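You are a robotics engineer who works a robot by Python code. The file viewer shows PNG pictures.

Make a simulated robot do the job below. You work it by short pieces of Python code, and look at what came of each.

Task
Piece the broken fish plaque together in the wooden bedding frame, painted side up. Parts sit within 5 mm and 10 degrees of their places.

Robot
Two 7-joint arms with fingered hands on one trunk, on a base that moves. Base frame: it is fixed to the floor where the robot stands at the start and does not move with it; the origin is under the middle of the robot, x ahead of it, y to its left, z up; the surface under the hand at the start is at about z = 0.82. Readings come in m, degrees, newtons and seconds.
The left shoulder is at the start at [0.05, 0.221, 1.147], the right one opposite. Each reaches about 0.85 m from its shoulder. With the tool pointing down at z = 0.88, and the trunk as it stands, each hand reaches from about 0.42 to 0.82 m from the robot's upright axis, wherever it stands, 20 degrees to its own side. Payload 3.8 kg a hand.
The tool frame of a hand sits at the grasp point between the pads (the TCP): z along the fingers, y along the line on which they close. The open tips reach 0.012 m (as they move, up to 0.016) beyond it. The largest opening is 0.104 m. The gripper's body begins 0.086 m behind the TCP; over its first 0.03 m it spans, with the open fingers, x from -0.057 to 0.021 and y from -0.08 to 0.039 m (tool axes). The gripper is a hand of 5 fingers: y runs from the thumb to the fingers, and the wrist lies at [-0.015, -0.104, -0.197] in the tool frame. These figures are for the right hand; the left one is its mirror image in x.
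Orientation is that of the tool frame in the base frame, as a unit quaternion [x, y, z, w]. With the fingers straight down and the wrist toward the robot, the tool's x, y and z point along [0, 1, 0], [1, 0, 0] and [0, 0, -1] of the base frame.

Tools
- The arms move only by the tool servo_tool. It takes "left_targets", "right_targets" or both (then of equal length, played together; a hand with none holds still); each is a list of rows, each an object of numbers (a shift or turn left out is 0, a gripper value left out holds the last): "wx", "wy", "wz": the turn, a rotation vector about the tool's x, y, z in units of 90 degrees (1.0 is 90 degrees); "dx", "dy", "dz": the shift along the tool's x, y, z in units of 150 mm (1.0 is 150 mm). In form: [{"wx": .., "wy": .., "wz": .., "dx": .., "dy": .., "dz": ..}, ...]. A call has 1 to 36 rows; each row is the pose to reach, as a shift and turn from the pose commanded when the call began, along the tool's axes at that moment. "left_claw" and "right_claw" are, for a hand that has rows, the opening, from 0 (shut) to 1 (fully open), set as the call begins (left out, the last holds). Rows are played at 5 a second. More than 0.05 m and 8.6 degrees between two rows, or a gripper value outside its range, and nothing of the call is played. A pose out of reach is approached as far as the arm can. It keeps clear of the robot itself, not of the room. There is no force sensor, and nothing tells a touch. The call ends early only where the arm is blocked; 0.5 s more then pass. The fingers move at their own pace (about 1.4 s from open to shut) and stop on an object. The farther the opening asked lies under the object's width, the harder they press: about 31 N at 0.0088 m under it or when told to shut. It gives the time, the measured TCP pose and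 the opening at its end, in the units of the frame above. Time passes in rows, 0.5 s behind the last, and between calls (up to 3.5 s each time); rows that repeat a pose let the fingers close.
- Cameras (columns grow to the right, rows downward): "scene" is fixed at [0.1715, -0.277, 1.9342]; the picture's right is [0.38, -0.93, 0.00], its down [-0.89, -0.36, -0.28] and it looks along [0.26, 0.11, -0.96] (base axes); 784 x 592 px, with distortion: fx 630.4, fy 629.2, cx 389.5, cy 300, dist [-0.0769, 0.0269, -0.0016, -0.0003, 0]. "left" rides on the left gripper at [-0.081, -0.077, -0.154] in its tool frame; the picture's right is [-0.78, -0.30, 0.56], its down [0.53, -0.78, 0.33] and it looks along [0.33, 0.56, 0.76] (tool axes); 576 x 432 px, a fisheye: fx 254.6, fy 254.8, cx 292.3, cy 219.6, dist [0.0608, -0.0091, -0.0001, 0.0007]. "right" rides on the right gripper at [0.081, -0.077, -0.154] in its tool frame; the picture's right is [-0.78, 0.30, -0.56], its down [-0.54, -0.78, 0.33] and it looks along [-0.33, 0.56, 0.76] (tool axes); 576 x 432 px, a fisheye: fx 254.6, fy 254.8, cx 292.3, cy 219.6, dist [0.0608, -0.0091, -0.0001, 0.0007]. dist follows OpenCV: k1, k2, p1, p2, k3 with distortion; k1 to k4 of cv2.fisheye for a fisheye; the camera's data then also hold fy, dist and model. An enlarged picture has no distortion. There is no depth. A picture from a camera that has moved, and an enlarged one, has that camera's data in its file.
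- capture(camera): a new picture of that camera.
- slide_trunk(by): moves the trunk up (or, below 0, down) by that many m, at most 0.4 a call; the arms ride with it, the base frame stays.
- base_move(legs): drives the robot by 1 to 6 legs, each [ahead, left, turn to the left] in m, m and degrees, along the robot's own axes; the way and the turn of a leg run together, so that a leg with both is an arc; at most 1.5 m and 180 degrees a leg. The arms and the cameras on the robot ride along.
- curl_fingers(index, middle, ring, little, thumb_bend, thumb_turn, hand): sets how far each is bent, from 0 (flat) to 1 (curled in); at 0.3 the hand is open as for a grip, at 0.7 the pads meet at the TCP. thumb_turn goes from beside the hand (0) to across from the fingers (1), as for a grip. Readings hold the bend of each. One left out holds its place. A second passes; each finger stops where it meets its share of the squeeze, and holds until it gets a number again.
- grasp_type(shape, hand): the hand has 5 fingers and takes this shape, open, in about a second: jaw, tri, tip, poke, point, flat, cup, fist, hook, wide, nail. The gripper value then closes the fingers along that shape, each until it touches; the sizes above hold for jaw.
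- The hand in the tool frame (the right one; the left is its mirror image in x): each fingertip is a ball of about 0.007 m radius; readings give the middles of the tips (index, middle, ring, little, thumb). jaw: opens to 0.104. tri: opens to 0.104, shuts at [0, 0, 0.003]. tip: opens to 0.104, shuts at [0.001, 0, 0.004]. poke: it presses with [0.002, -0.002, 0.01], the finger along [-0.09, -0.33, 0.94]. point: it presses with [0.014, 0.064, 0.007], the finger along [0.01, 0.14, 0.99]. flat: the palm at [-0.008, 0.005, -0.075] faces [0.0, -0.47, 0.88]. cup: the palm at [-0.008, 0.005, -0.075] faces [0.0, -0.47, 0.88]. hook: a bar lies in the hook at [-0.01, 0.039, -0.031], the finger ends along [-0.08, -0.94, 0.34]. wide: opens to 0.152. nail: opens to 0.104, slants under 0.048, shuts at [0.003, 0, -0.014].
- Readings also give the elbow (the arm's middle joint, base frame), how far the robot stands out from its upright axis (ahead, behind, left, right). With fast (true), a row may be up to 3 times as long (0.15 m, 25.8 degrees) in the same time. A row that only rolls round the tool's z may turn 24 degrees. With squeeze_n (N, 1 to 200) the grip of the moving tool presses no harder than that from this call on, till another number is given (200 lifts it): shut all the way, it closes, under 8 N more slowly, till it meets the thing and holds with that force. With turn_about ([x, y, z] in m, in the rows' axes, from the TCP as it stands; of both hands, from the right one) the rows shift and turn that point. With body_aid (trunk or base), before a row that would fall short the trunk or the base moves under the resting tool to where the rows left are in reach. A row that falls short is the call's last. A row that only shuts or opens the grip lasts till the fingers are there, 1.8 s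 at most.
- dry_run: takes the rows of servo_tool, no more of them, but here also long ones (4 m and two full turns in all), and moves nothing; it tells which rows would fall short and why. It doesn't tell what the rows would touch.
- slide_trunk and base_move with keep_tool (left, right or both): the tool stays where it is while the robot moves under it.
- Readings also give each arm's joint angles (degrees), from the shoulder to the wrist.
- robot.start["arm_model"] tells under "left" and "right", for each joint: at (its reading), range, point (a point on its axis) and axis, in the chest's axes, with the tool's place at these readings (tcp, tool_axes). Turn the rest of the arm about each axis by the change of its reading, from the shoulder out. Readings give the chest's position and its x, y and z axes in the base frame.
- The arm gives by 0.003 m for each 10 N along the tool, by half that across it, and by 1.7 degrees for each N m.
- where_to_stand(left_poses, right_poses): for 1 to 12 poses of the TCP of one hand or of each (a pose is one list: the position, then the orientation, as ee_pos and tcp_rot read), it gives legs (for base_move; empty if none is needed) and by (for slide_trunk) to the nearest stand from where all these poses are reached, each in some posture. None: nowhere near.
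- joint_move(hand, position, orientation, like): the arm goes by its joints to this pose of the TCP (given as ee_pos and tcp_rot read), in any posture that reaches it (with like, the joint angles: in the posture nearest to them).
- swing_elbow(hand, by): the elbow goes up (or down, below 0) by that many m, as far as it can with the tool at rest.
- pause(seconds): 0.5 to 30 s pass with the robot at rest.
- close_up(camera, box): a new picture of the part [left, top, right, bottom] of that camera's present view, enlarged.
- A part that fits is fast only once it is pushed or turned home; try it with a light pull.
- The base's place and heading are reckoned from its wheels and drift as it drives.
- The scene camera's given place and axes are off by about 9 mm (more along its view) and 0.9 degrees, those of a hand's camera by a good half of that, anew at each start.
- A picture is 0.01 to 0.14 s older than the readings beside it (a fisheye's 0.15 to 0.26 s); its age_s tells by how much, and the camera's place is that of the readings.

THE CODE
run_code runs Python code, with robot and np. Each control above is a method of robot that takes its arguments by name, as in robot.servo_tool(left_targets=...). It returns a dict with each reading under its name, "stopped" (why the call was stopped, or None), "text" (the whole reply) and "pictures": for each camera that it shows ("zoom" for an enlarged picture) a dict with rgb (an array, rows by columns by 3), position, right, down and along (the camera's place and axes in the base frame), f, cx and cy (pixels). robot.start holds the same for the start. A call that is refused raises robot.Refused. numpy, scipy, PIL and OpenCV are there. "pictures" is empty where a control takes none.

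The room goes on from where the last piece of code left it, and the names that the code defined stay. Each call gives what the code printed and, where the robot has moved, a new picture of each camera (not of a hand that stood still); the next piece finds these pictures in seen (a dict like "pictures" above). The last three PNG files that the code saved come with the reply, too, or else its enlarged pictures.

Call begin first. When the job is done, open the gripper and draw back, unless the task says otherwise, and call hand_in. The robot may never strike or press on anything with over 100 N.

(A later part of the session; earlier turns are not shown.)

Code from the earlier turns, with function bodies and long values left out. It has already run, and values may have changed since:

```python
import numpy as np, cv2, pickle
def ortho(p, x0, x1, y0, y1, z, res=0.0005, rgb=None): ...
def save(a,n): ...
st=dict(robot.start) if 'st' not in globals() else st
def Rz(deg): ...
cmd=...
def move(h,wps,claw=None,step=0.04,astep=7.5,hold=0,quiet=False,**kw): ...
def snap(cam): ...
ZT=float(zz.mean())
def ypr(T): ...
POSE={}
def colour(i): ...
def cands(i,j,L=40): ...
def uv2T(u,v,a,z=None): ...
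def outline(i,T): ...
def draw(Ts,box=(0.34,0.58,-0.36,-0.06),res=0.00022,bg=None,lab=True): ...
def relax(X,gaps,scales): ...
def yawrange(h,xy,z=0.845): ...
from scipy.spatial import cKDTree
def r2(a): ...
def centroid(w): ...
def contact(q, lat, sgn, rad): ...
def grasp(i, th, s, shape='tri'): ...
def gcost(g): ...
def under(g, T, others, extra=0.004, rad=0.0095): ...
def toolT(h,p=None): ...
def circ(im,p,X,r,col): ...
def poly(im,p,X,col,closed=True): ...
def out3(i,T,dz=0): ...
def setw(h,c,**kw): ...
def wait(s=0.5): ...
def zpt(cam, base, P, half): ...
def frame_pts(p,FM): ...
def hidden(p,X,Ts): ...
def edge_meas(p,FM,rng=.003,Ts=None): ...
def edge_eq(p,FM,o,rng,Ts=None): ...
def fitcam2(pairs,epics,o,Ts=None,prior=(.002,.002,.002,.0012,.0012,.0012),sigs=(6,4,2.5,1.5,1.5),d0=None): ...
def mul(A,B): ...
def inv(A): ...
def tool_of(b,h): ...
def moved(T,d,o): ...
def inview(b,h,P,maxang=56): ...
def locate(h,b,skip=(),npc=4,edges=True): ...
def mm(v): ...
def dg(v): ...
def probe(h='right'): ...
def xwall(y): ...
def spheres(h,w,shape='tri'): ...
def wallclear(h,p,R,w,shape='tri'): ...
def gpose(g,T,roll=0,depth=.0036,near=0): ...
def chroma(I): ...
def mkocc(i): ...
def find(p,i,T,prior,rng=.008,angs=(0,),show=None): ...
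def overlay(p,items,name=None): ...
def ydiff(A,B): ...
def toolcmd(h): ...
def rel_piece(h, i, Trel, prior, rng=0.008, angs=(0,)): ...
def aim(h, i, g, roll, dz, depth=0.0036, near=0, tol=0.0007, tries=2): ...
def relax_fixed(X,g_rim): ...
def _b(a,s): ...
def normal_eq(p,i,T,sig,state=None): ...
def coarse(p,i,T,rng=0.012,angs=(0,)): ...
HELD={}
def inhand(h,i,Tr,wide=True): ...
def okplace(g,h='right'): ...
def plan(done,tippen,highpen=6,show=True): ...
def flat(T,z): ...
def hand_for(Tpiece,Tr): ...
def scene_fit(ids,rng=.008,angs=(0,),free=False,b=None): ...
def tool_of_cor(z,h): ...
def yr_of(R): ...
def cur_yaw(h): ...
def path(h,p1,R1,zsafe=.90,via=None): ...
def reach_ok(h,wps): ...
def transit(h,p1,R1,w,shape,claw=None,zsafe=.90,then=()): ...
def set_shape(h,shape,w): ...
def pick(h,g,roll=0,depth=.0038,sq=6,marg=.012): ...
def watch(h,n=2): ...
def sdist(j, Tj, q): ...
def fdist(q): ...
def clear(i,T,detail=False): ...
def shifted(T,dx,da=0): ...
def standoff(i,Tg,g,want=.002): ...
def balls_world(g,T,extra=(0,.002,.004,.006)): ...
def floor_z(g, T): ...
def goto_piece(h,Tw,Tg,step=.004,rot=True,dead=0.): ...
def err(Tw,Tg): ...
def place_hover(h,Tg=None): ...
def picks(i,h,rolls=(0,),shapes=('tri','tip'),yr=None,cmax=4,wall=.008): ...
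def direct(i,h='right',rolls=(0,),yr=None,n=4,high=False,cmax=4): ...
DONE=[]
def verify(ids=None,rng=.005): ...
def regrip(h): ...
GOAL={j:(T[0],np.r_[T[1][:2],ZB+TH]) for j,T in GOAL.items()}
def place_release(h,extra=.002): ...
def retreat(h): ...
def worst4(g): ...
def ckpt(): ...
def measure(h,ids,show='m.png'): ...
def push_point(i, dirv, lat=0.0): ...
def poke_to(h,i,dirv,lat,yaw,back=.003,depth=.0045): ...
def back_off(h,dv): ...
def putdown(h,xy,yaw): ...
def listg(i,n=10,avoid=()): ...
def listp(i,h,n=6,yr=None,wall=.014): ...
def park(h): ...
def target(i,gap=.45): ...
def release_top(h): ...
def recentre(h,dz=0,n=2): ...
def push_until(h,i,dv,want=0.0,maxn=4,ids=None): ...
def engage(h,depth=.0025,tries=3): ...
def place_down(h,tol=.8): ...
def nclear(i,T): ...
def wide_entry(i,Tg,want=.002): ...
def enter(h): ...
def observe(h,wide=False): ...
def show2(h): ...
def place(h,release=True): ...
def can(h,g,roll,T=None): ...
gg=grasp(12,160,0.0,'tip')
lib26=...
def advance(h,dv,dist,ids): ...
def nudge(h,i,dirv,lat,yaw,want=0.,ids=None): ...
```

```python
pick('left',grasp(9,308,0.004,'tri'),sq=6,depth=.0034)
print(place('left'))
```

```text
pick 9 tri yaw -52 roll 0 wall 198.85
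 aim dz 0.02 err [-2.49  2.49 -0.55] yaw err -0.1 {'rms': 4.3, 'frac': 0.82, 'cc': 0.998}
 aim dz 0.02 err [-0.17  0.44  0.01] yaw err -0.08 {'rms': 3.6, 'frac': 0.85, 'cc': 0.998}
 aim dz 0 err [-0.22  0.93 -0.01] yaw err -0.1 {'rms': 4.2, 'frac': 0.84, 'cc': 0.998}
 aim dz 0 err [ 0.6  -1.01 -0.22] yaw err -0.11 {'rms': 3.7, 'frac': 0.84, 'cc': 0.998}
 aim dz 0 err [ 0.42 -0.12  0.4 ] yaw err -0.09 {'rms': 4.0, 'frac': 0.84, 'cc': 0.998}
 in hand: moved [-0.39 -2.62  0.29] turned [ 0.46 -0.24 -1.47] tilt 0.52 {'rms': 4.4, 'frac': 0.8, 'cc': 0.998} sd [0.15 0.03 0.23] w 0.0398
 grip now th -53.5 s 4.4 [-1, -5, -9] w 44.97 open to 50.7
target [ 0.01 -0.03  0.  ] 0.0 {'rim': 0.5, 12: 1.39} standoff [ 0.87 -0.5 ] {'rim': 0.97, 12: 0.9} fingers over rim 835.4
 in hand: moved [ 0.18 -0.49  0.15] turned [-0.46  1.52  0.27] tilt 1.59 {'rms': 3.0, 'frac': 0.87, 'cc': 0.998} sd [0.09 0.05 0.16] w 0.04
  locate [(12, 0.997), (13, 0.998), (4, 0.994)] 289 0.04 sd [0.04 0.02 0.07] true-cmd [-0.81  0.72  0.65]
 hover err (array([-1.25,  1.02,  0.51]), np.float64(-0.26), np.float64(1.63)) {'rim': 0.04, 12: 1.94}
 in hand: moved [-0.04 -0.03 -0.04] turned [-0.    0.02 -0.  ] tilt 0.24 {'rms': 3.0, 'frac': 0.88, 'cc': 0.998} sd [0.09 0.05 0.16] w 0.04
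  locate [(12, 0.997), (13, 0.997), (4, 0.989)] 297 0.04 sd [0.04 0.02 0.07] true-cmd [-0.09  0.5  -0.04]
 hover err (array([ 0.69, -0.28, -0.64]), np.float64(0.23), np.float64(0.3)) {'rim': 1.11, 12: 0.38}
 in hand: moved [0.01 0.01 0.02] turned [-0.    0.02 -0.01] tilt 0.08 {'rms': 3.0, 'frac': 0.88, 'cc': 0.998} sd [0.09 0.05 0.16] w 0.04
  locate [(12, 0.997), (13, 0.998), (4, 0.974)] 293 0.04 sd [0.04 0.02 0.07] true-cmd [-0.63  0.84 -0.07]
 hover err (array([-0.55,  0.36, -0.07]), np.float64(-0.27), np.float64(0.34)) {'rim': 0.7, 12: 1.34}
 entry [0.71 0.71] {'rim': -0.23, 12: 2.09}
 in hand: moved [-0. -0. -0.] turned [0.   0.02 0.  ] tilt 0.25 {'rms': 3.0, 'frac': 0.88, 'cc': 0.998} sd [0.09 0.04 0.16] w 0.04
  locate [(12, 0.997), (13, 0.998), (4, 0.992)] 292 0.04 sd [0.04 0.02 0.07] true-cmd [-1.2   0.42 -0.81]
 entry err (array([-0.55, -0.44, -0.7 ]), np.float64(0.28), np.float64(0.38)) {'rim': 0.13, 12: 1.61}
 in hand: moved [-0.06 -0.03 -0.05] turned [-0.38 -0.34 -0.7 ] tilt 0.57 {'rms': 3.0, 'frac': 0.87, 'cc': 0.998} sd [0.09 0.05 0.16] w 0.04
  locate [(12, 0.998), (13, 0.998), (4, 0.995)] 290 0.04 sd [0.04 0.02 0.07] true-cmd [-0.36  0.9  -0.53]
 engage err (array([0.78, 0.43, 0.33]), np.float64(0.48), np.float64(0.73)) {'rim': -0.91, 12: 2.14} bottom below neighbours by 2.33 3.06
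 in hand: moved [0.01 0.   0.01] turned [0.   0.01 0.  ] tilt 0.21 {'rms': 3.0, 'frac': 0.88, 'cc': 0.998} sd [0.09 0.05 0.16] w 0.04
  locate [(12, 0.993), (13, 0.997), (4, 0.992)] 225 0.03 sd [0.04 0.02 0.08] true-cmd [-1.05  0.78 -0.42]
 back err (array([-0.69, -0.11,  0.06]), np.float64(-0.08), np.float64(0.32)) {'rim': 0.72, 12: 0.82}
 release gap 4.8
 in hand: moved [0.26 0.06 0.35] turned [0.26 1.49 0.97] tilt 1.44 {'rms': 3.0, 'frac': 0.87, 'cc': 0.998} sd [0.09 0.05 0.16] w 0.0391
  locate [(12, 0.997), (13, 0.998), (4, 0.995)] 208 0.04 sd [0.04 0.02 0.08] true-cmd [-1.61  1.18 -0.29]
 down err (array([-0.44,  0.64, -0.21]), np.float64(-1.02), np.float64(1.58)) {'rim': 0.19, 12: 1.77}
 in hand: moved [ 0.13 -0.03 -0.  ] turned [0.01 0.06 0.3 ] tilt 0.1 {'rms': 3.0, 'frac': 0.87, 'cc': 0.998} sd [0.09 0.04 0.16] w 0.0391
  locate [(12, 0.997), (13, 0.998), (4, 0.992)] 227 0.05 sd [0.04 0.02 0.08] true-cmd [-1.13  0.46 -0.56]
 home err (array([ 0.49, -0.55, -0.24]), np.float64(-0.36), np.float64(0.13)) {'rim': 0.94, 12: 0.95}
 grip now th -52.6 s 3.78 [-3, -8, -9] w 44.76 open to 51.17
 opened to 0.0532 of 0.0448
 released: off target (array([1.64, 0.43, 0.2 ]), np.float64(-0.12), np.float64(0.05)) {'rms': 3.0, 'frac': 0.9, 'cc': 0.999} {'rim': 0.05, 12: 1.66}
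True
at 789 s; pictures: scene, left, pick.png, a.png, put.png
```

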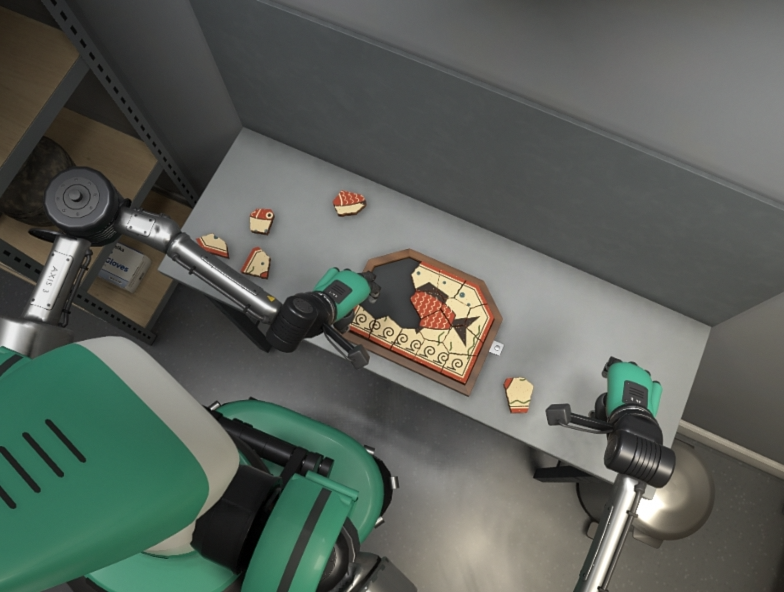

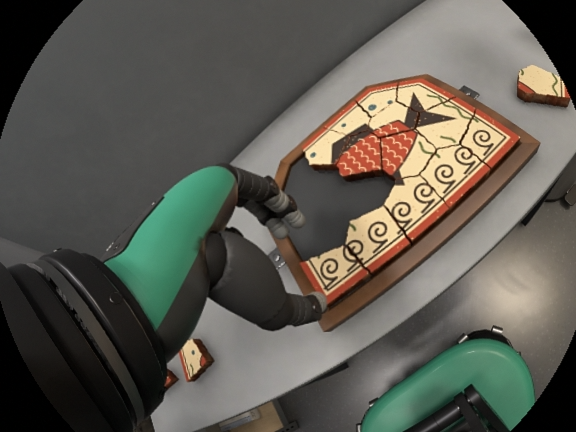

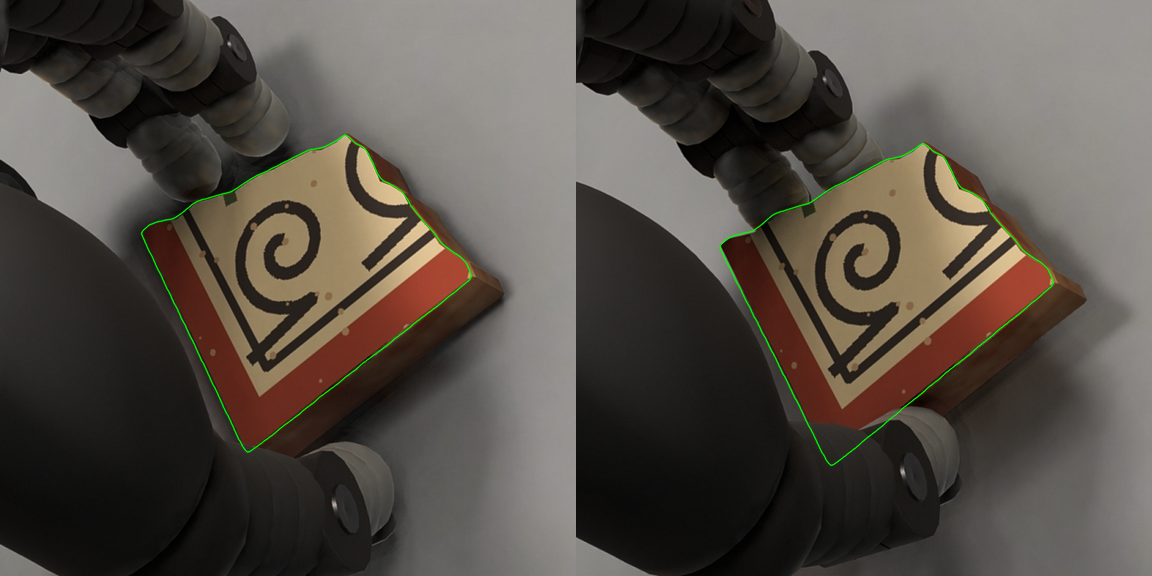

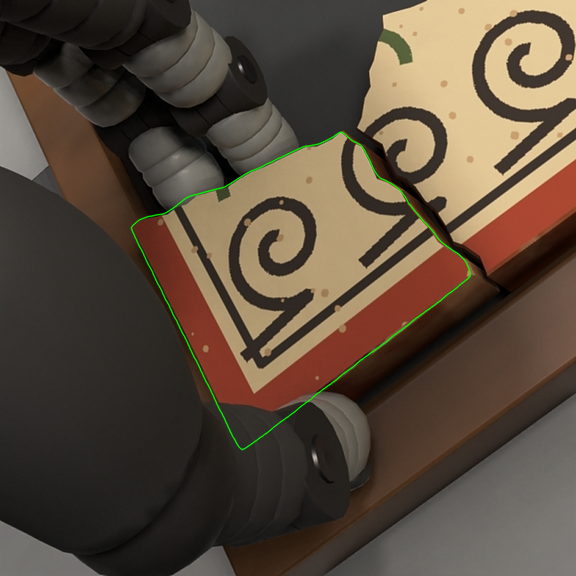

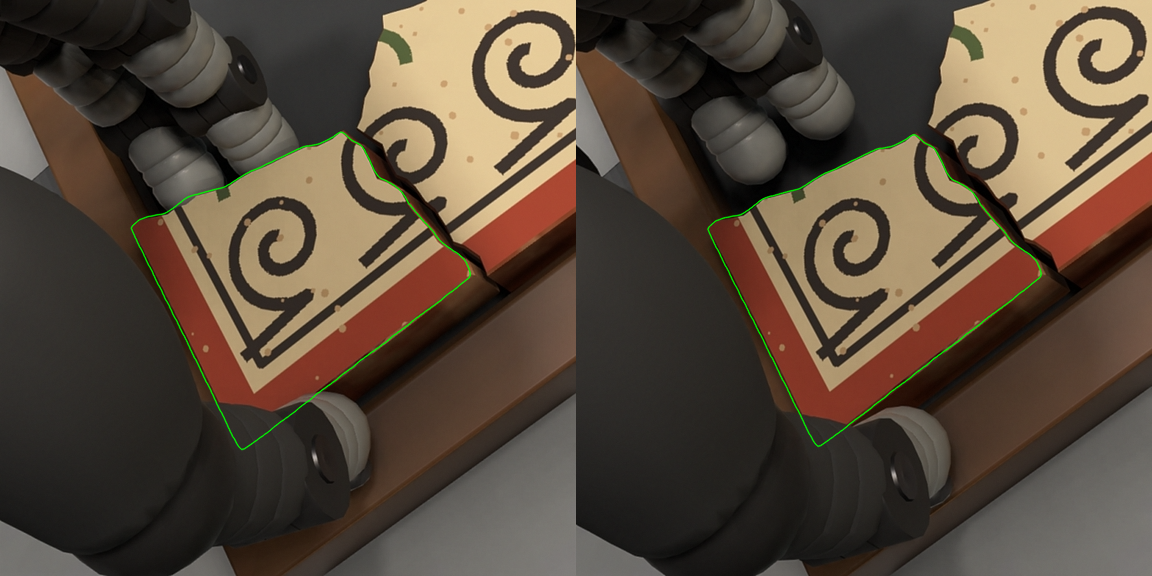

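```python
nudge('left',9,[-1,0.06],0.0,-60,want=.0002)
dv=poke_to('left',12,[-1,0.06],0.0,-60); advance('left',dv,.003,[12])
for k in range(4):
    if abs(ydiff(POSE[12],GOAL[12]))<.5: break
    advance('left',dv,.001,[12])
back_off('left',dv); ckpt()
```

```text
push 9 normal off by 24.6
 tips [[-0.0023, 0.0008, 0.0024], [0.0089, -0.0041, -0.0458], [0.0247, -0.0066, -0.0553], [0.0373, -0.0079, -0.0626], [-0.0071, -0.0023, -0.0397]]
  seen 9 moved [0.06 0.16] -0.01 off goal [1.72 0.56] -0.12 0.997 {'rim': -0.11, 12: 1.8}
 true-cmd [-0.86  0.33 -1.57]
  seen 9 moved [ 0.04 -0.04] -0.0 off goal [1.76 0.53] -0.13 0.996 {'rim': -0.08, 12: 1.75}
  seen 9 moved [-2.07  0.17] -0.03 off goal [-0.31  0.7 ] -0.16 0.997 {'rim': -0.12, 12: 2.15}
push 12 normal off by 25.0
 tips [[-0.0017, 0.001, 0.0035], [0.0089, -0.0041, -0.0458], [0.0247, -0.0066, -0.0553], [0.0373, -0.0079, -0.0626], [-0.0066, -0.0028, -0.0413]]
  seen 12 moved [-0.03  0.07] -0.01 off goal [ 0.14 -0.68] -1.72 0.997 {'rim': 0.33, 13: 1.09, 9: 2.07}
 true-cmd [-2.31 -0.38  1.29]
  seen 12 moved [ 0.03 -0.05] 0.01 off goal [ 0.17 -0.73] -1.72 0.997 {'rim': 0.36, 13: 1.05, 9: 2.11}
  seen 12 moved [-0.64  0.48] 1.5 off goal [-0.48 -0.25] -0.22 0.997 {'rim': 0.14, 13: 1.59, 9: 1.97}
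at 812 s; pictures: scene, left, m.png
```

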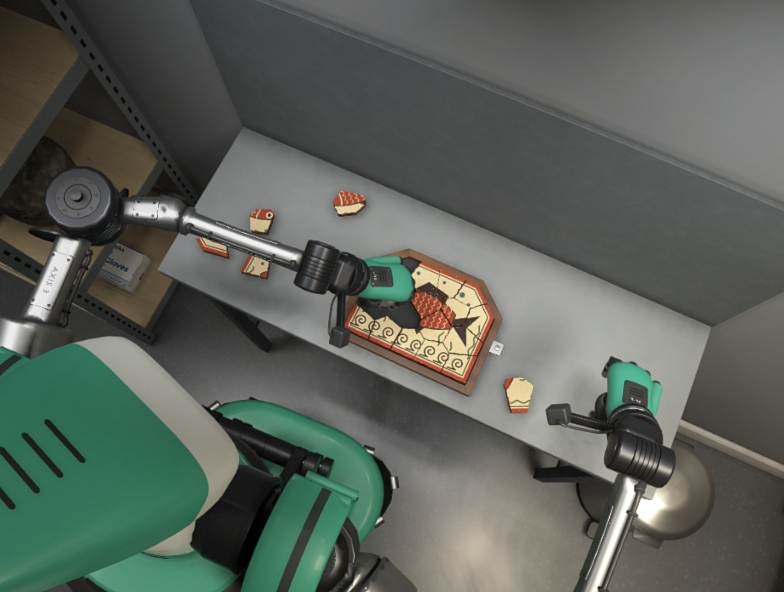

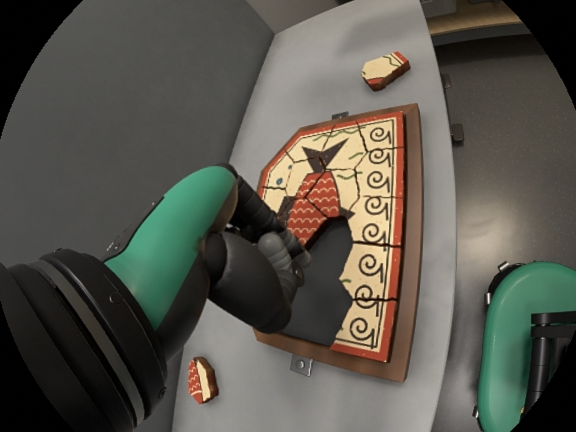

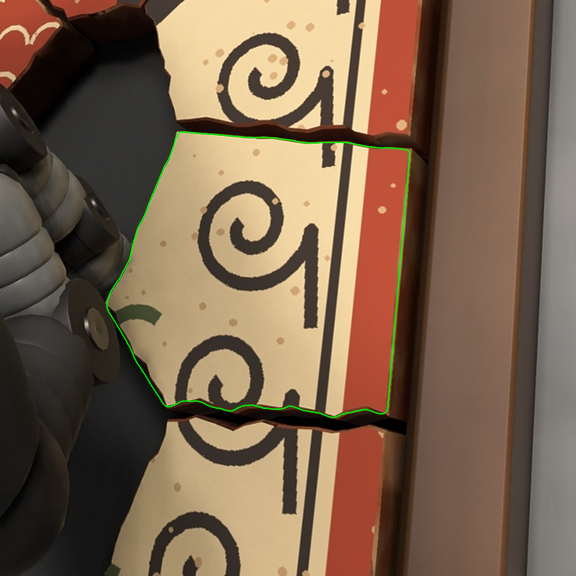

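```python
import inspect
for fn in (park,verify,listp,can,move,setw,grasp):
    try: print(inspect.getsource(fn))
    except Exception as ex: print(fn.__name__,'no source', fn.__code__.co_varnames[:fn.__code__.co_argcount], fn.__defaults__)
park('left')
b=snap('scene'); z=zpt('scene',b,np.array([0.5,-0.15,0.84]),.36)
save(overlay(z,[(j,POSE[j],(0,255,0)) for j in POSE]+[(j,GOAL[j],(255,0,255)) for j in (15,2,8,7,5)]),'s.png')
listg(15,12,())
```

```text
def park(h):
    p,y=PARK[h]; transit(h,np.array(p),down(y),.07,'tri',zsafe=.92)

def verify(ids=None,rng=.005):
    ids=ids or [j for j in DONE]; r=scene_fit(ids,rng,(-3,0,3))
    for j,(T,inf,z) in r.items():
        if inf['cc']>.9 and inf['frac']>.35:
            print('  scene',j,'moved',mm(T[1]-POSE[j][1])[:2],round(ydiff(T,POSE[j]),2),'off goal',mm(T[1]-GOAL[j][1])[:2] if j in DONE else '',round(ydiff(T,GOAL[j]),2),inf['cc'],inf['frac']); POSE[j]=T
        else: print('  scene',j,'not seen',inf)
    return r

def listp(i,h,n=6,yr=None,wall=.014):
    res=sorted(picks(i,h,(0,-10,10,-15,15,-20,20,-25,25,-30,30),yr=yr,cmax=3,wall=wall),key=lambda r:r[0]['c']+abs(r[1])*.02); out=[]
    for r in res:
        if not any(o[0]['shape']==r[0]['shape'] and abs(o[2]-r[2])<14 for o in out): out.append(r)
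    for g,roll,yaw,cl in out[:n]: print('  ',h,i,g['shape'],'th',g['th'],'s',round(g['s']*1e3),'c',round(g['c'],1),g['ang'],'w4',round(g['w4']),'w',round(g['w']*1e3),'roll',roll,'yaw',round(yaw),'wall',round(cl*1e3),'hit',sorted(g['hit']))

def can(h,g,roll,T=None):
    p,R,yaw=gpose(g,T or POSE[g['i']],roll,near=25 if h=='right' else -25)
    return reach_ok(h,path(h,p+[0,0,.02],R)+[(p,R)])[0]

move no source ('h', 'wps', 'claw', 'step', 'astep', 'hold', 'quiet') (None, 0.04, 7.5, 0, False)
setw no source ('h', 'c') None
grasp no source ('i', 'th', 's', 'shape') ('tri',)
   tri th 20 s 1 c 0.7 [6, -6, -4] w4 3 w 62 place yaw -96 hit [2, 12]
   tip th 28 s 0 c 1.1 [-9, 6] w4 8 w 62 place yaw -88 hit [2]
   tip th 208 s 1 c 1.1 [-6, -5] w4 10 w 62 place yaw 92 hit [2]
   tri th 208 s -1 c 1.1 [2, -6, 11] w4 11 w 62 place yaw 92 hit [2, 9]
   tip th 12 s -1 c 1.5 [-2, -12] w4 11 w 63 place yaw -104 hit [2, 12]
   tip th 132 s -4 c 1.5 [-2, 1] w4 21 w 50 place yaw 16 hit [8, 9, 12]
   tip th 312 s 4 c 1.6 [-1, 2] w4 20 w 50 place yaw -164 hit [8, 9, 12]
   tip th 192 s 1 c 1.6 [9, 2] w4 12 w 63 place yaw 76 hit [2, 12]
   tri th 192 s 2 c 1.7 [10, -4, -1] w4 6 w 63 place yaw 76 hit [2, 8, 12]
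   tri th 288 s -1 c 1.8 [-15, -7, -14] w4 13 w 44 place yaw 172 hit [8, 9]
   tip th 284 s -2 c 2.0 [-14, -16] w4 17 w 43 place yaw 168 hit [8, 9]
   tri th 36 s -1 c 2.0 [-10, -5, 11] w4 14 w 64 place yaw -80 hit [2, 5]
at 815 s; pictures: scene, left, s.png
```

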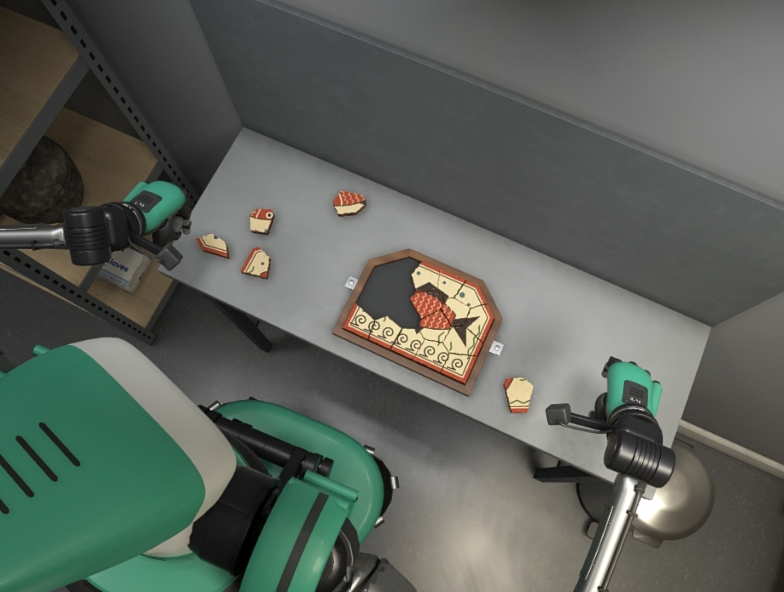

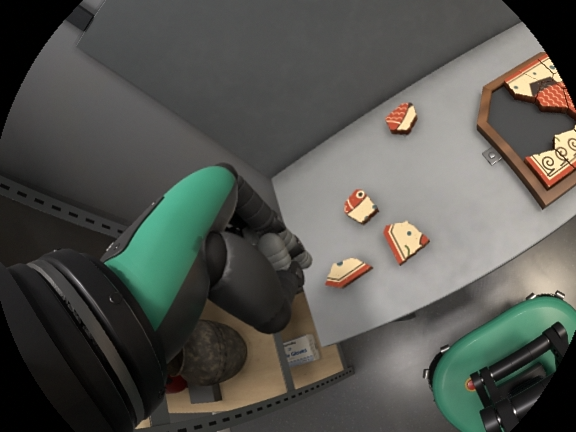

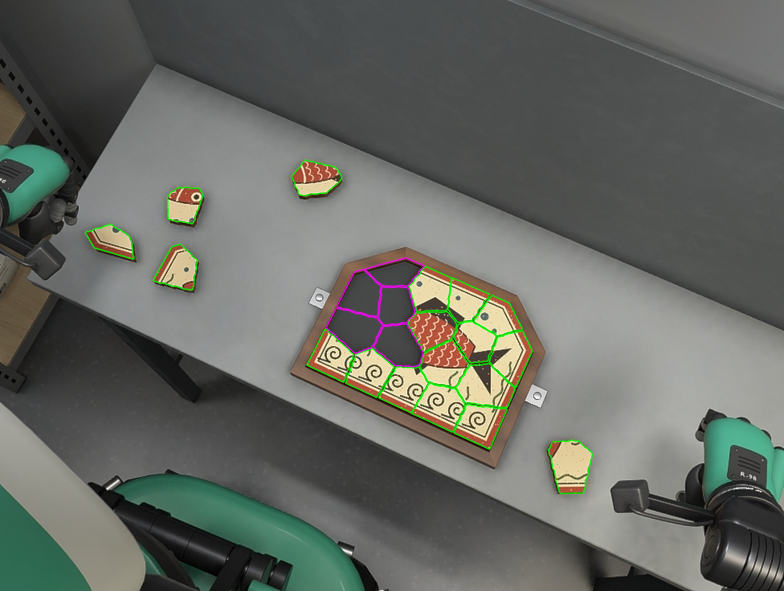

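```python
print(GOAL[15][1],ypr(GOAL[15]))
ga=grasp(15,28,0,'tip'); gb=grasp(15,208,.001,'tip')
print('right pick',can('right',ga,0),'right place -88',can('right',ga,0,GOAL[15]),'right place 92',can('right',gb,0,GOAL[15]),'left place -88',can('left',ga,0,GOAL[15]))
for xy in ([0.50,0.0],[0.44,0.02],[0.42,0.03]):
    for yw in (-30,-60,-90):
        T=(Rz(yw).as_matrix(),np.r_[xy,ZT]); print(xy,yw,can('right',ga,0,T),can('left',ga,0,T),round(fdist(outline(15,T)).max(),3),round(fdist(balls_world(ga,T)).max(),3),min(cKDTree(outline(j,POSE[j])).query(outline(15,T))[0].min().round(3) for j in POSE if j!=15))
print(clear(15,GOAL[15],True), floor_z(ga,GOAL[15]), floor_z(gb,GOAL[15]))
```

```text
[ 0.4424 -0.1248  0.8433] (np.float64(-116.27834181696974), np.float64(0.0))
right pick True right place -88 True right place 92 True left place -88 True
[0.5, 0.0] -30 True True -0.067 -0.094 0.055
[0.5, 0.0] -60 True True -0.065 -0.076 0.052
[0.5, 0.0] -90 True True -0.064 -0.061 0.057
[0.44, 0.02] -30 True True -0.084 -0.111 0.044
[0.44, 0.02] -60 True True -0.082 -0.093 0.034
[0.44, 0.02] -90 True True -0.081 -0.078 0.034
[0.42, 0.03] -30 True True -0.093 -0.12 0.033
[0.42, 0.03] -60 True True -0.091 -0.101 0.026
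[0.42, 0.03] -90 True True -0.09 -0.086 0.019
{'rim': 0.4, 12: 1.06, 9: 1.34} (np.float64(0.8354), 'rim') (np.float64(0.8354), 'rim')
at 815 s; pictures: scene
```

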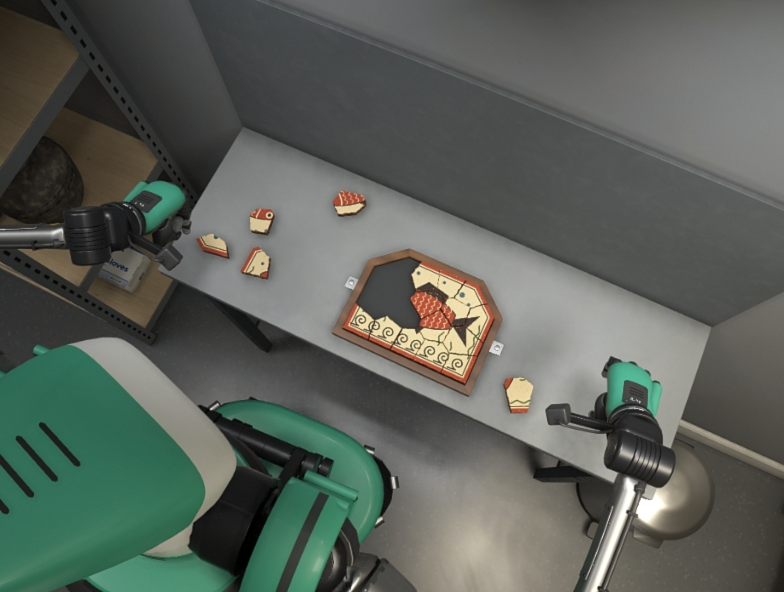

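```python
pick('right',ga,0,depth=.0038,sq=5); regrip('right')
```

```text
pick 15 tip yaw 28 roll 0 wall 205.95
 aim dz 0.02 err [3.83 0.76 1.  ] yaw err 0.08 {'rms': 3.0, 'frac': 0.85, 'cc': 0.997}
 aim dz 0.02 err [0.54 0.82 0.45] yaw err 0.05 {'rms': 3.0, 'frac': 0.83, 'cc': 0.997}
 aim dz 0 err [-0.86  0.39  0.6 ] yaw err 0.05 {'rms': 3.4, 'frac': 0.76, 'cc': 0.996}
 aim dz 0 err [-0.58  0.07 -0.43] yaw err 0.03 {'rms': 3.4, 'frac': 0.75, 'cc': 0.996}
 in hand: moved [-0.56  0.15 -0.06] turned [-0.01  0.74 -0.1 ] tilt 0.74 {'rms': 3.3, 'frac': 0.75, 'cc': 0.996} sd [0.15 0.05 0.23] w 0.0595
 grip now th 27.9 s 0.51 [-9, 7] w 61.57 open to 61.99
at 827 s; pictures: scene, right, pick.png
```

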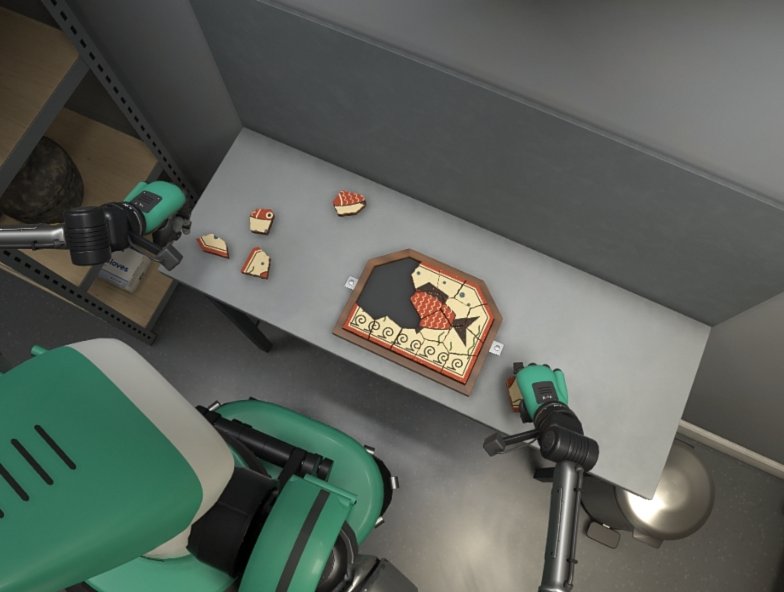

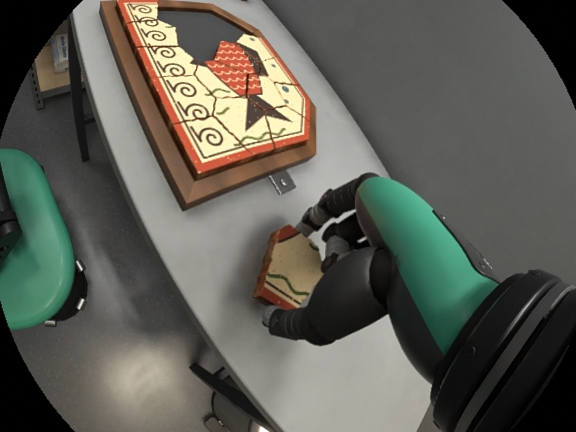

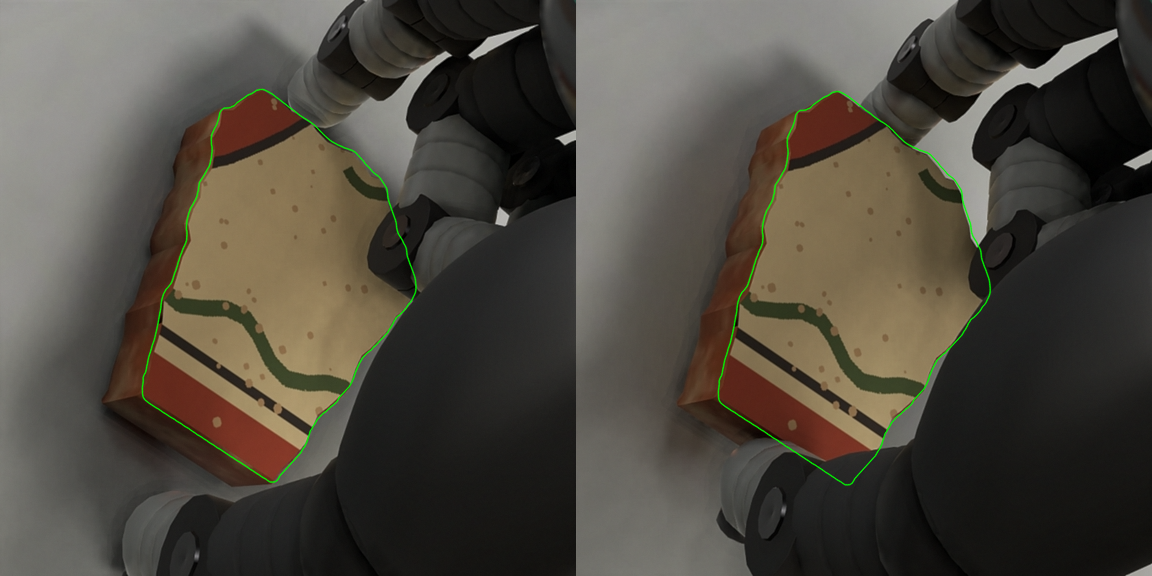

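```python
H=HELD['right']; H.pop('z2',None)
place('right',release=False)
```

```text
grip now th 27.9 s 0.51 [-9, 7] w 61.57 open to 61.99
target [-0.   -0.08  0.  ] 0.08 {'rim': 0.49, 12: 1.01, 9: 1.34} standoff [ 3.46 -2.  ] {'rim': 2.29, 12: 2.32, 9: 5.32} fingers over rim 835.4
 in hand: moved [0.25 0.01 0.72] turned [0.1  1.04 0.05] tilt 1.05 {'rms': 10.6, 'frac': 0.69, 'cc': 0.956} sd [0.33 0.33 0.69] w 0.0593
  locate [(4, 0.994), (16, 0.985), (17, 0.983)] 371 0.04 sd [0.05 0.05 0.09] true-cmd [-0.01  3.56 -1.24]
 hover err (array([ 0.23,  3.57, -1.96]), np.float64(-0.01), np.float64(1.01)) {'rim': -1.29, 12: 4.73, 9: 3.96}
 in hand: moved [-0.54  0.23 -0.13] turned [ 0.46 -0.27 -1.  ] tilt 0.37 {'rms': 10.2, 'frac': 0.68, 'cc': 0.958} sd [0.25 0.24 0.5 ] w 0.0587
  locate [(4, 0.993), (16, 0.992), (17, 0.987)] 389 0.04 sd [0.04 0.04 0.07] true-cmd [-0.39  2.85 -0.68]
 hover err (array([-0.88, -0.95,  0.72]), np.float64(1.03), np.float64(0.51)) {'rim': 3.1, 12: 0.89, 9: 4.35}
 in hand: moved [ 0.15 -0.06  0.13] turned [-0.21  0.14  0.22] tilt 0.41 {'rms': 10.9, 'frac': 0.68, 'cc': 0.959} sd [0.26 0.25 0.51] w 0.0588
  locate [(4, 0.992), (16, 0.992), (17, 0.988)] 391 0.04 sd [0.04 0.04 0.07] true-cmd [-0.8   1.77 -0.91]
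 hover err (array([-0.32, -1.03, -0.34]), np.float64(-0.21), np.float64(0.28)) {'rim': 3.3, 12: 1.42, 9: 5.44}
 release gap 4.9
 in hand: moved [ 0.52 -0.07  0.25] turned [-0.37  0.4   1.37] tilt 0.67 {'rms': 10.9, 'frac': 0.69, 'cc': 0.947} sd [0.37 0.35 0.7 ] w 0.0585
  locate [(4, 0.989), (16, 0.992), (17, 0.974)] 390 0.04 sd [0.04 0.05 0.06] true-cmd [-1.08  2.21 -0.43]
 down err (array([0.22, 0.52, 0.22]), np.float64(-1.57), np.float64(0.81)) {'rim': 1.48, 12: 2.78, 9: 5.31}
 in hand: moved [-0.5   0.18 -0.23] turned [ 0.53 -0.29 -1.01] tilt 0.76 {'rms': 10.8, 'frac': 0.69, 'cc': 0.95} sd [0.26 0.25 0.52] w 0.0585
  locate [(4, 0.987), (16, 0.994), (17, 0.991)] 374 0.04 sd [0.04 0.05 0.08] true-cmd [-1.77  2.3  -1.09]
 home err (array([-1.11, -0.08, -0.48]), np.float64(0.89), np.float64(0.89)) {'rim': 0.47, 12: 0.15, 9: 0.16}
 in hand: moved [-0.01 -0.04 -0.04] turned [ 0.05  0.06 -0.08] tilt 0.2 {'rms': 10.5, 'frac': 0.69, 'cc': 0.953} sd [0.26 0.25 0.5 ] w 0.0585
  locate [(4, 0.99), (16, 0.992), (17, 0.994)] 378 0.03 sd [0.04 0.05 0.08] true-cmd [-1.84  2.26 -1.07]
 home err (array([-0.11, -0.02,  0.12]), np.float64(0.49), np.float64(0.2)) {'rim': 0.44, 12: 0.9, 9: 1.06}
at 840 s; pictures: scene, right, a.png
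```

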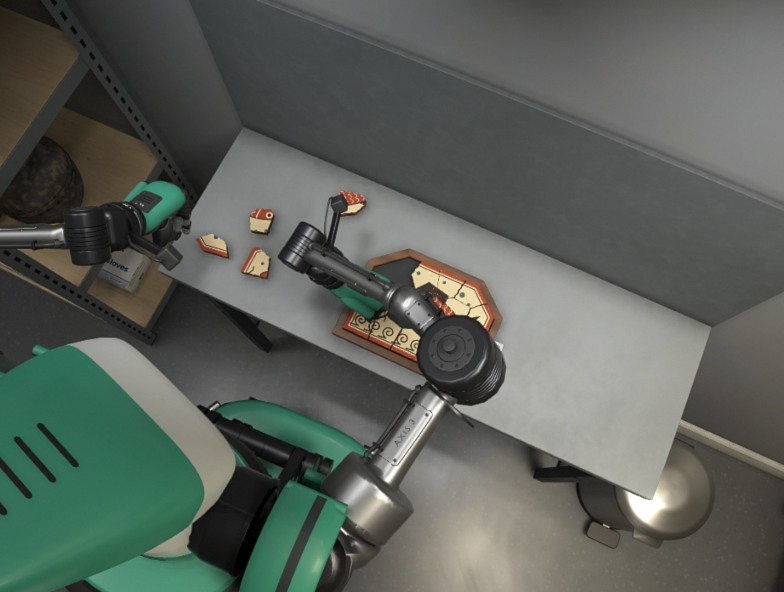

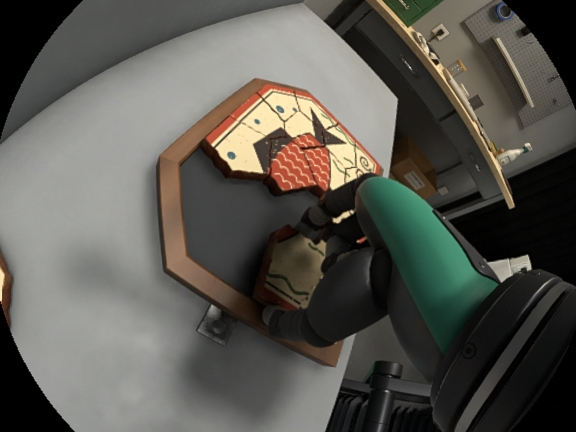

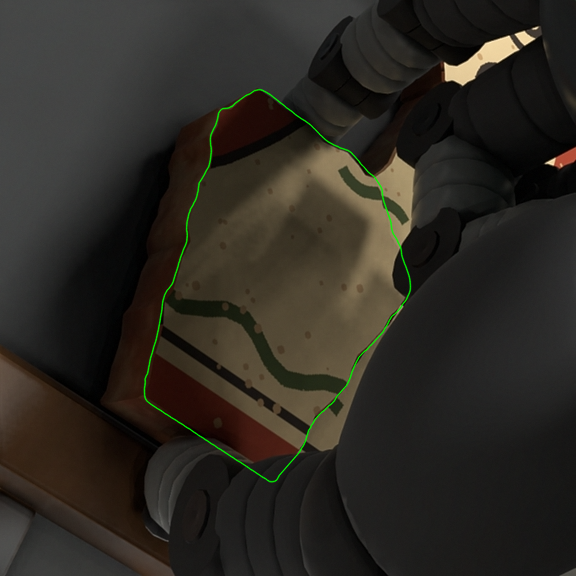

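```python
ok=place_release('right'); ckpt(); print(ok, st['right_joint_angles'] if 'right_joint_angles' in st else '')
```

```text
grip now th 27.5 s 0.6 [-10, 6] w 61.51 open to 62.35
 opened to 0.0653 of 0.0615
 released: off target (array([ 0.71, -0.35, -0.94]), np.float64(0.38), np.float64(0.51)) {'rms': 10.1, 'frac': 0.7, 'cc': 0.942} {'rim': 0.75, 12: 1.22, 9: 1.97}
True
at 844 s; pictures: scene, right, put.png
```

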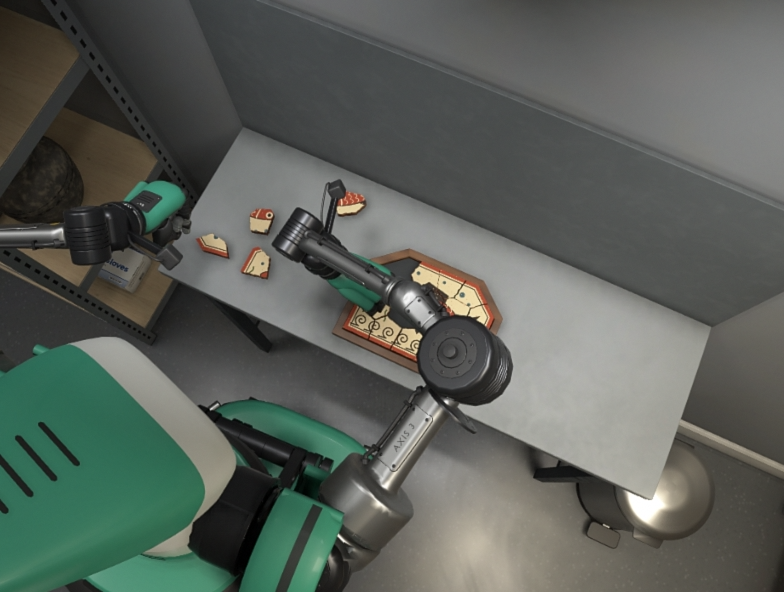

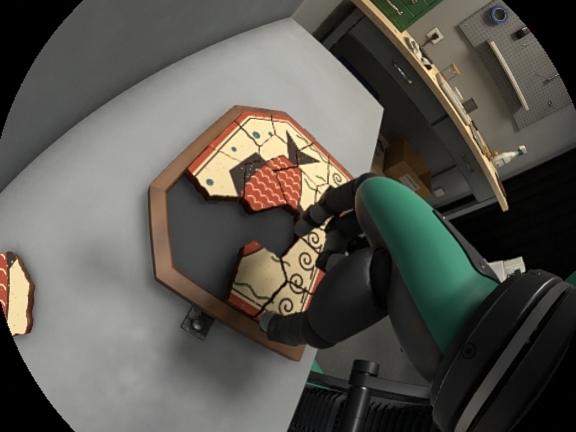

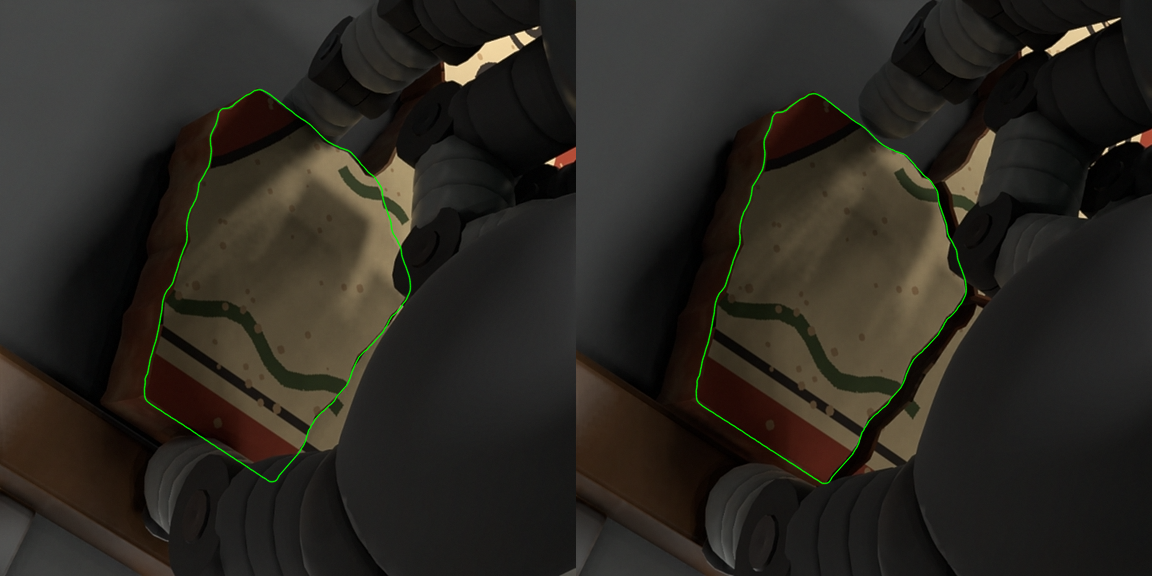

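```python
measure('right',[15])
ckpt()
print('2 goal',GOAL[2][1],ypr(GOAL[2]),clear(2,GOAL[2],True))
listg(2,12,())
print('direct right'); r_=direct(2,'right',rolls=(0,-10,10,-15,15,-20,20),high=True,n=8)
print('direct left'); l_=direct(2,'left',rolls=(0,-10,10,-15,15,-20,20),high=True,n=8)
print('picks'); listp(2,'right'); listp(2,'left')
```

```text
seen 15 moved [0.37 0.35] 0.4 off goal [ 1.07 -0.08] 0.86 0.995 {'rim': 0.29, 12: 1.74, 9: 2.02}
2 goal [ 0.4441 -0.1831  0.8433] (np.float64(-46.56483385889327), np.float64(0.0)) {'rim': 45.42, 4: 1.09, 17: 0.9, 13: 1.31, 12: 1.55, 15: 0.85}
   tip th 136 s 2 c 0.5 [6, -7] w4 9 w 59 place yaw 90 hit [15, 17]
   tip th 316 s -2 c 0.6 [4, -6] w4 10 w 59 place yaw -90 hit [15, 17]
   tri th 136 s 1 c 0.6 [-1, 2, -7] w4 13 w 59 place yaw 90 hit [12, 15, 17]
   tip th 244 s 4 c 0.8 [-6, -3] w4 12 w 53 place yaw -162 hit [4, 5, 13]
   tip th 64 s -4 c 0.8 [3, 6] w4 13 w 53 place yaw 18 hit [4, 5, 13]
   tri th 72 s 0 c 0.9 [5, -6, 12] w4 4 w 52 place yaw 26 hit [4, 5, 13]
   tip th 16 s -3 c 0.9 [0, -7] w4 14 w 43 place yaw -30 hit [4, 12]
   tip th 196 s 3 c 1.1 [8, 0] w4 15 w 43 place yaw 150 hit [4, 12]
   tri th 256 s 3 c 1.4 [-5, -4, -12] w4 13 w 52 place yaw -150 hit [5, 12, 13]
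   tri th 192 s -4 c 1.6 [12, -1, 12] w4 4 w 46 place yaw 146 hit [4, 12, 15]
   tip th 260 s 0 c 1.6 [-11, 13] w4 18 w 53 place yaw -146 hit [5, 13]
   tip th 352 s 4 c 1.8 [10, -6] w4 21 w 51 place yaw -54 hit [4, 12, 15]
direct right
   2 tip th 64 s -4 c 0.8 [3, 6] w 53 roll -10 pick 64 place 17 wall 8 hit [4, 5, 13]
   2 tip th 16 s -3 c 0.9 [0, -7] w 43 roll -10 pick 16 place -31 wall 10 hit [4, 12]
   2 tip th 316 s -2 c 0.6 [4, -6] w 59 roll 0 pick -44 place -91 wall 17 hit [15, 17]
   2 tip th 352 s 4 c 1.8 [10, -6] w 51 roll 0 pick -8 place -55 wall 14 hit [4, 12, 15]
   2 tri th 4 s 8 c 2.2 [-1, -1, -8] w 49 roll 0 pick 4 place -43 wall 16 hit [4, 5, 12, 15]
   2 tip th 80 s 0 c 1.8 [-15, 13] w 53 roll -10 pick 80 place 33 wall 20 hit [5, 13]
   2 tri th 76 s 6 c 2.4 [5, 10, 4] w 51 roll 0 pick 76 place 29 wall 9 hit [5, 8, 12, 13, 15]
   2 tip th 40 s 5 c 2.2 [0, 10] w 50 roll -10 pick 40 place -7 wall 8 hit [4, 5, 12]
direct left
   2 tip th 316 s -3 c 0.6 [3, -6] w 59 roll 10 pick -44 place -91 wall 8 hit [15, 17]
   2 tip th 16 s -3 c 0.9 [0, -7] w 43 roll 0 pick 16 place -31 wall 14 hit [4, 12]
   2 tip th 64 s -4 c 0.8 [3, 6] w 53 roll -10 pick 64 place 17 wall 16 hit [4, 5, 13]
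   2 tri th 16 s -3 c 1.8 [-8, -8, -7] w 43 roll 0 pick 16 place -31 wall 11 hit [4, 12]
   2 tip th 352 s 4 c 1.8 [10, -6] w 51 roll 0 pick -8 place -55 wall 15 hit [4, 12, 15]
   2 tri th 0 s 6 c 2.3 [13, 1, -8] w 49 roll 0 pick 0 place -47 wall 15 hit [4, 12, 15]
   2 tip th 40 s 5 c 2.2 [0, 10] w 50 roll 0 pick 40 place -7 wall 21 hit [4, 5, 12]
   2 tip th 80 s 0 c 1.8 [-15, 13] w 53 roll -15 pick 80 place 33 wall 11 hit [5, 13]
picks
   right 2 tip th 316 s -2 c 0.6 [4, -6] w4 10 w 59 roll 0 yaw -44 wall 17 hit [15, 17]
   right 2 tip th 64 s -4 c 0.8 [3, 6] w4 13 w 53 roll -15 yaw 64 wall 15 hit [4, 5, 13]
   right 2 tip th 16 s -3 c 0.9 [0, -7] w4 14 w 43 roll -20 yaw 16 wall 15 hit [4, 12]
   right 2 tip th 352 s 4 c 1.8 [10, -6] w4 21 w 51 roll 0 yaw -8 wall 14 hit [4, 12, 15]
   right 2 tip th 80 s 0 c 1.8 [-15, 13] w4 19 w 53 roll -10 yaw 80 wall 20 hit [5, 13]
   right 2 tri th 4 s 8 c 2.2 [-1, -1, -8] w4 17 w 49 roll 0 yaw 4 wall 16 hit [4, 5, 12, 15]
   left 2 tip th 316 s -2 c 0.6 [4, -6] w4 10 w 59 roll 20 yaw -44 wall 18 hit [15, 17]
   left 2 tip th 64 s -4 c 0.8 [3, 6] w4 13 w 53 roll -10 yaw 64 wall 16 hit [4, 5, 13]
   left 2 tip th 16 s -3 c 0.9 [0, -7] w4 14 w 43 roll -10 yaw 16 wall 16 hit [4, 12]
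   left 2 tip th 248 s 5 c 0.9 [1, 0] w4 12 w 53 roll 20 yaw -112 wall 18 hit [4, 5, 13]
   left 2 tip th 352 s 4 c 1.8 [10, -6] w4 21 w 51 roll 0 yaw -8 wall 15 hit [4, 12, 15]
   left 2 tip th 80 s 0 c 1.8 [-15, 13] w4 19 w 53 roll -20 yaw 80 wall 26 hit [5, 13]
at 844 s; pictures: scene, m.png
```

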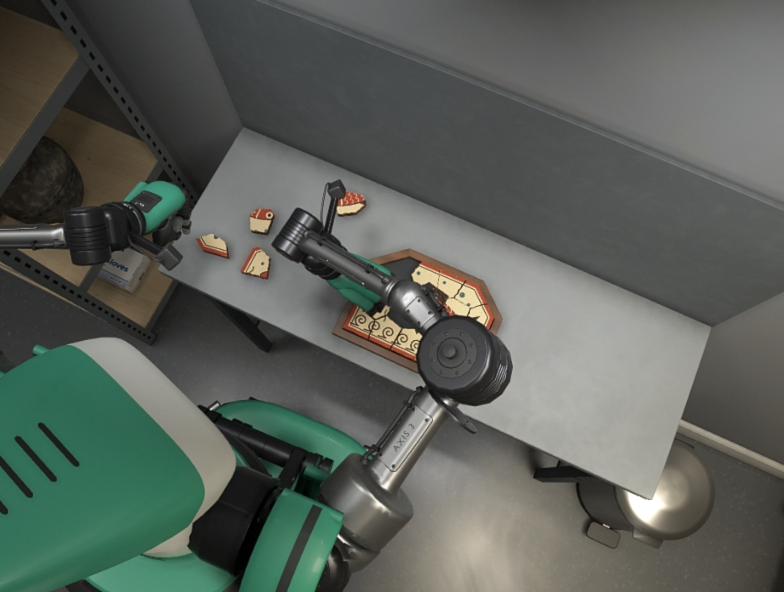

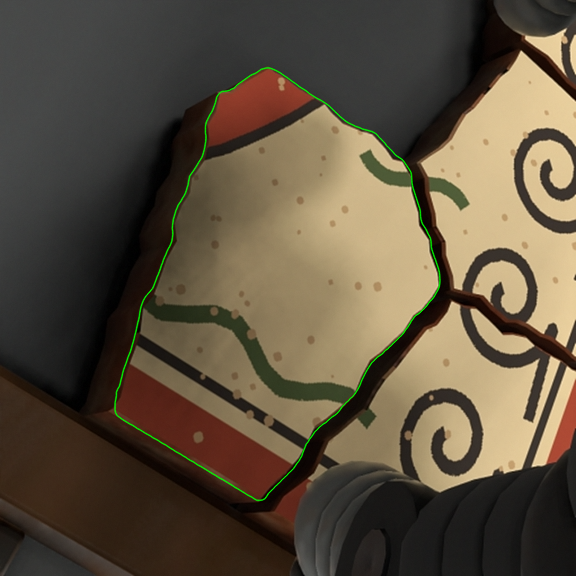

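```python
park('right')
r=verify([15,12,13,4,17,9,16,2,8,7,5]); ckpt()
for dist in (.002,.004,.008,.012,.016,.02):
    best=max(((nclear(2,shifted(GOAL[2],dist*np.array([np.cos(np.radians(a)),np.sin(np.radians(a))]),da)),a,da) for a in range(-30,91,5) for da in (-6,-3,0,3,6)))
    print(dist,best)
res=.00025; X1,Y1=.58,-.07
im=ortho(zpt('scene',snap('scene'),np.array([.475,-.17,.8433]),.14),.37,X1,-.29,Y1,.8433,res)
im=np.ascontiguousarray(im)
def px(q): return np.round(np.c_[(Y1-q[:,1])/res,(X1-q[:,0])/res]).astype(np.int32)
for j in DONE: cv2.polylines(im,[px(outline(j,POSE[j]))],True,(0,255,0),1)
for j in (2,5,7,8):
    cv2.polylines(im,[px(outline(j,GOAL[j]))],True,(255,0,255),1); cv2.putText(im,str(j),tuple(px(GOAL[j][1][None,:2])[0].tolist()),0,.8,(255,255,255),2)
for gg,col in ((grasp(2,76,-.001,'tip'),(0,255,255)),(grasp(2,64,-.004,'tip'),(255,255,0))):
    for q in px(balls_world(gg,GOAL[2],(.002,))): cv2.circle(im,tuple(q.tolist()),int(.007/res),col,1)
save(im,'lay.png')
```

```text
scene 15 moved [-0.    0.28] -0.05 off goal [1.07 0.2 ] 0.8 0.999 0.98
  scene 12 moved [0.11 0.23] 0.39 off goal [-0.37 -0.02] 0.17 0.999 0.99
  scene 13 moved [-0.  0.] 0.0 off goal [ 0.21 -1.12] -0.02 0.999 0.98
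  scene 4 moved [-0.  0.] -0.0 off goal [-0.2   0.13] -0.25 0.998 0.97
  scene 17 moved [ 0. -0.] -0.0 off goal [ 0.1  -0.16] 0.72 0.998 0.98
  scene 9 moved [ 0.   -0.09] 0.05 off goal [-0.31  0.6 ] -0.11 0.999 0.99
  scene 16 moved [ 0. -0.] 0.0 off goal [ 0.15 -0.49] -0.1 0.999 0.98
  scene 2 moved [ 0. -0.] 0.0 off goal  46.57 1.0 0.99
  scene 8 moved [-0.  0.] 0.0 off goal  0.79 0.999 0.98
  scene 7 moved [-0.01 -0.13] -0.01 off goal  147.34 0.999 0.98
  scene 5 moved [ 0. -0.] 0.01 off goal  170.26 0.999 0.97
0.002 (0.0002, 25, 0)
0.004 (-0.00099, 25, 0)
0.008 (-0.00279, 25, 0)
0.012 (-0.004019999999999999, 25, 0)
0.016 (-0.00592, 25, 0)
0.02 (-0.0077599999999999995, 25, 0)
at 847 s; pictures: scene, right, lay.png
```

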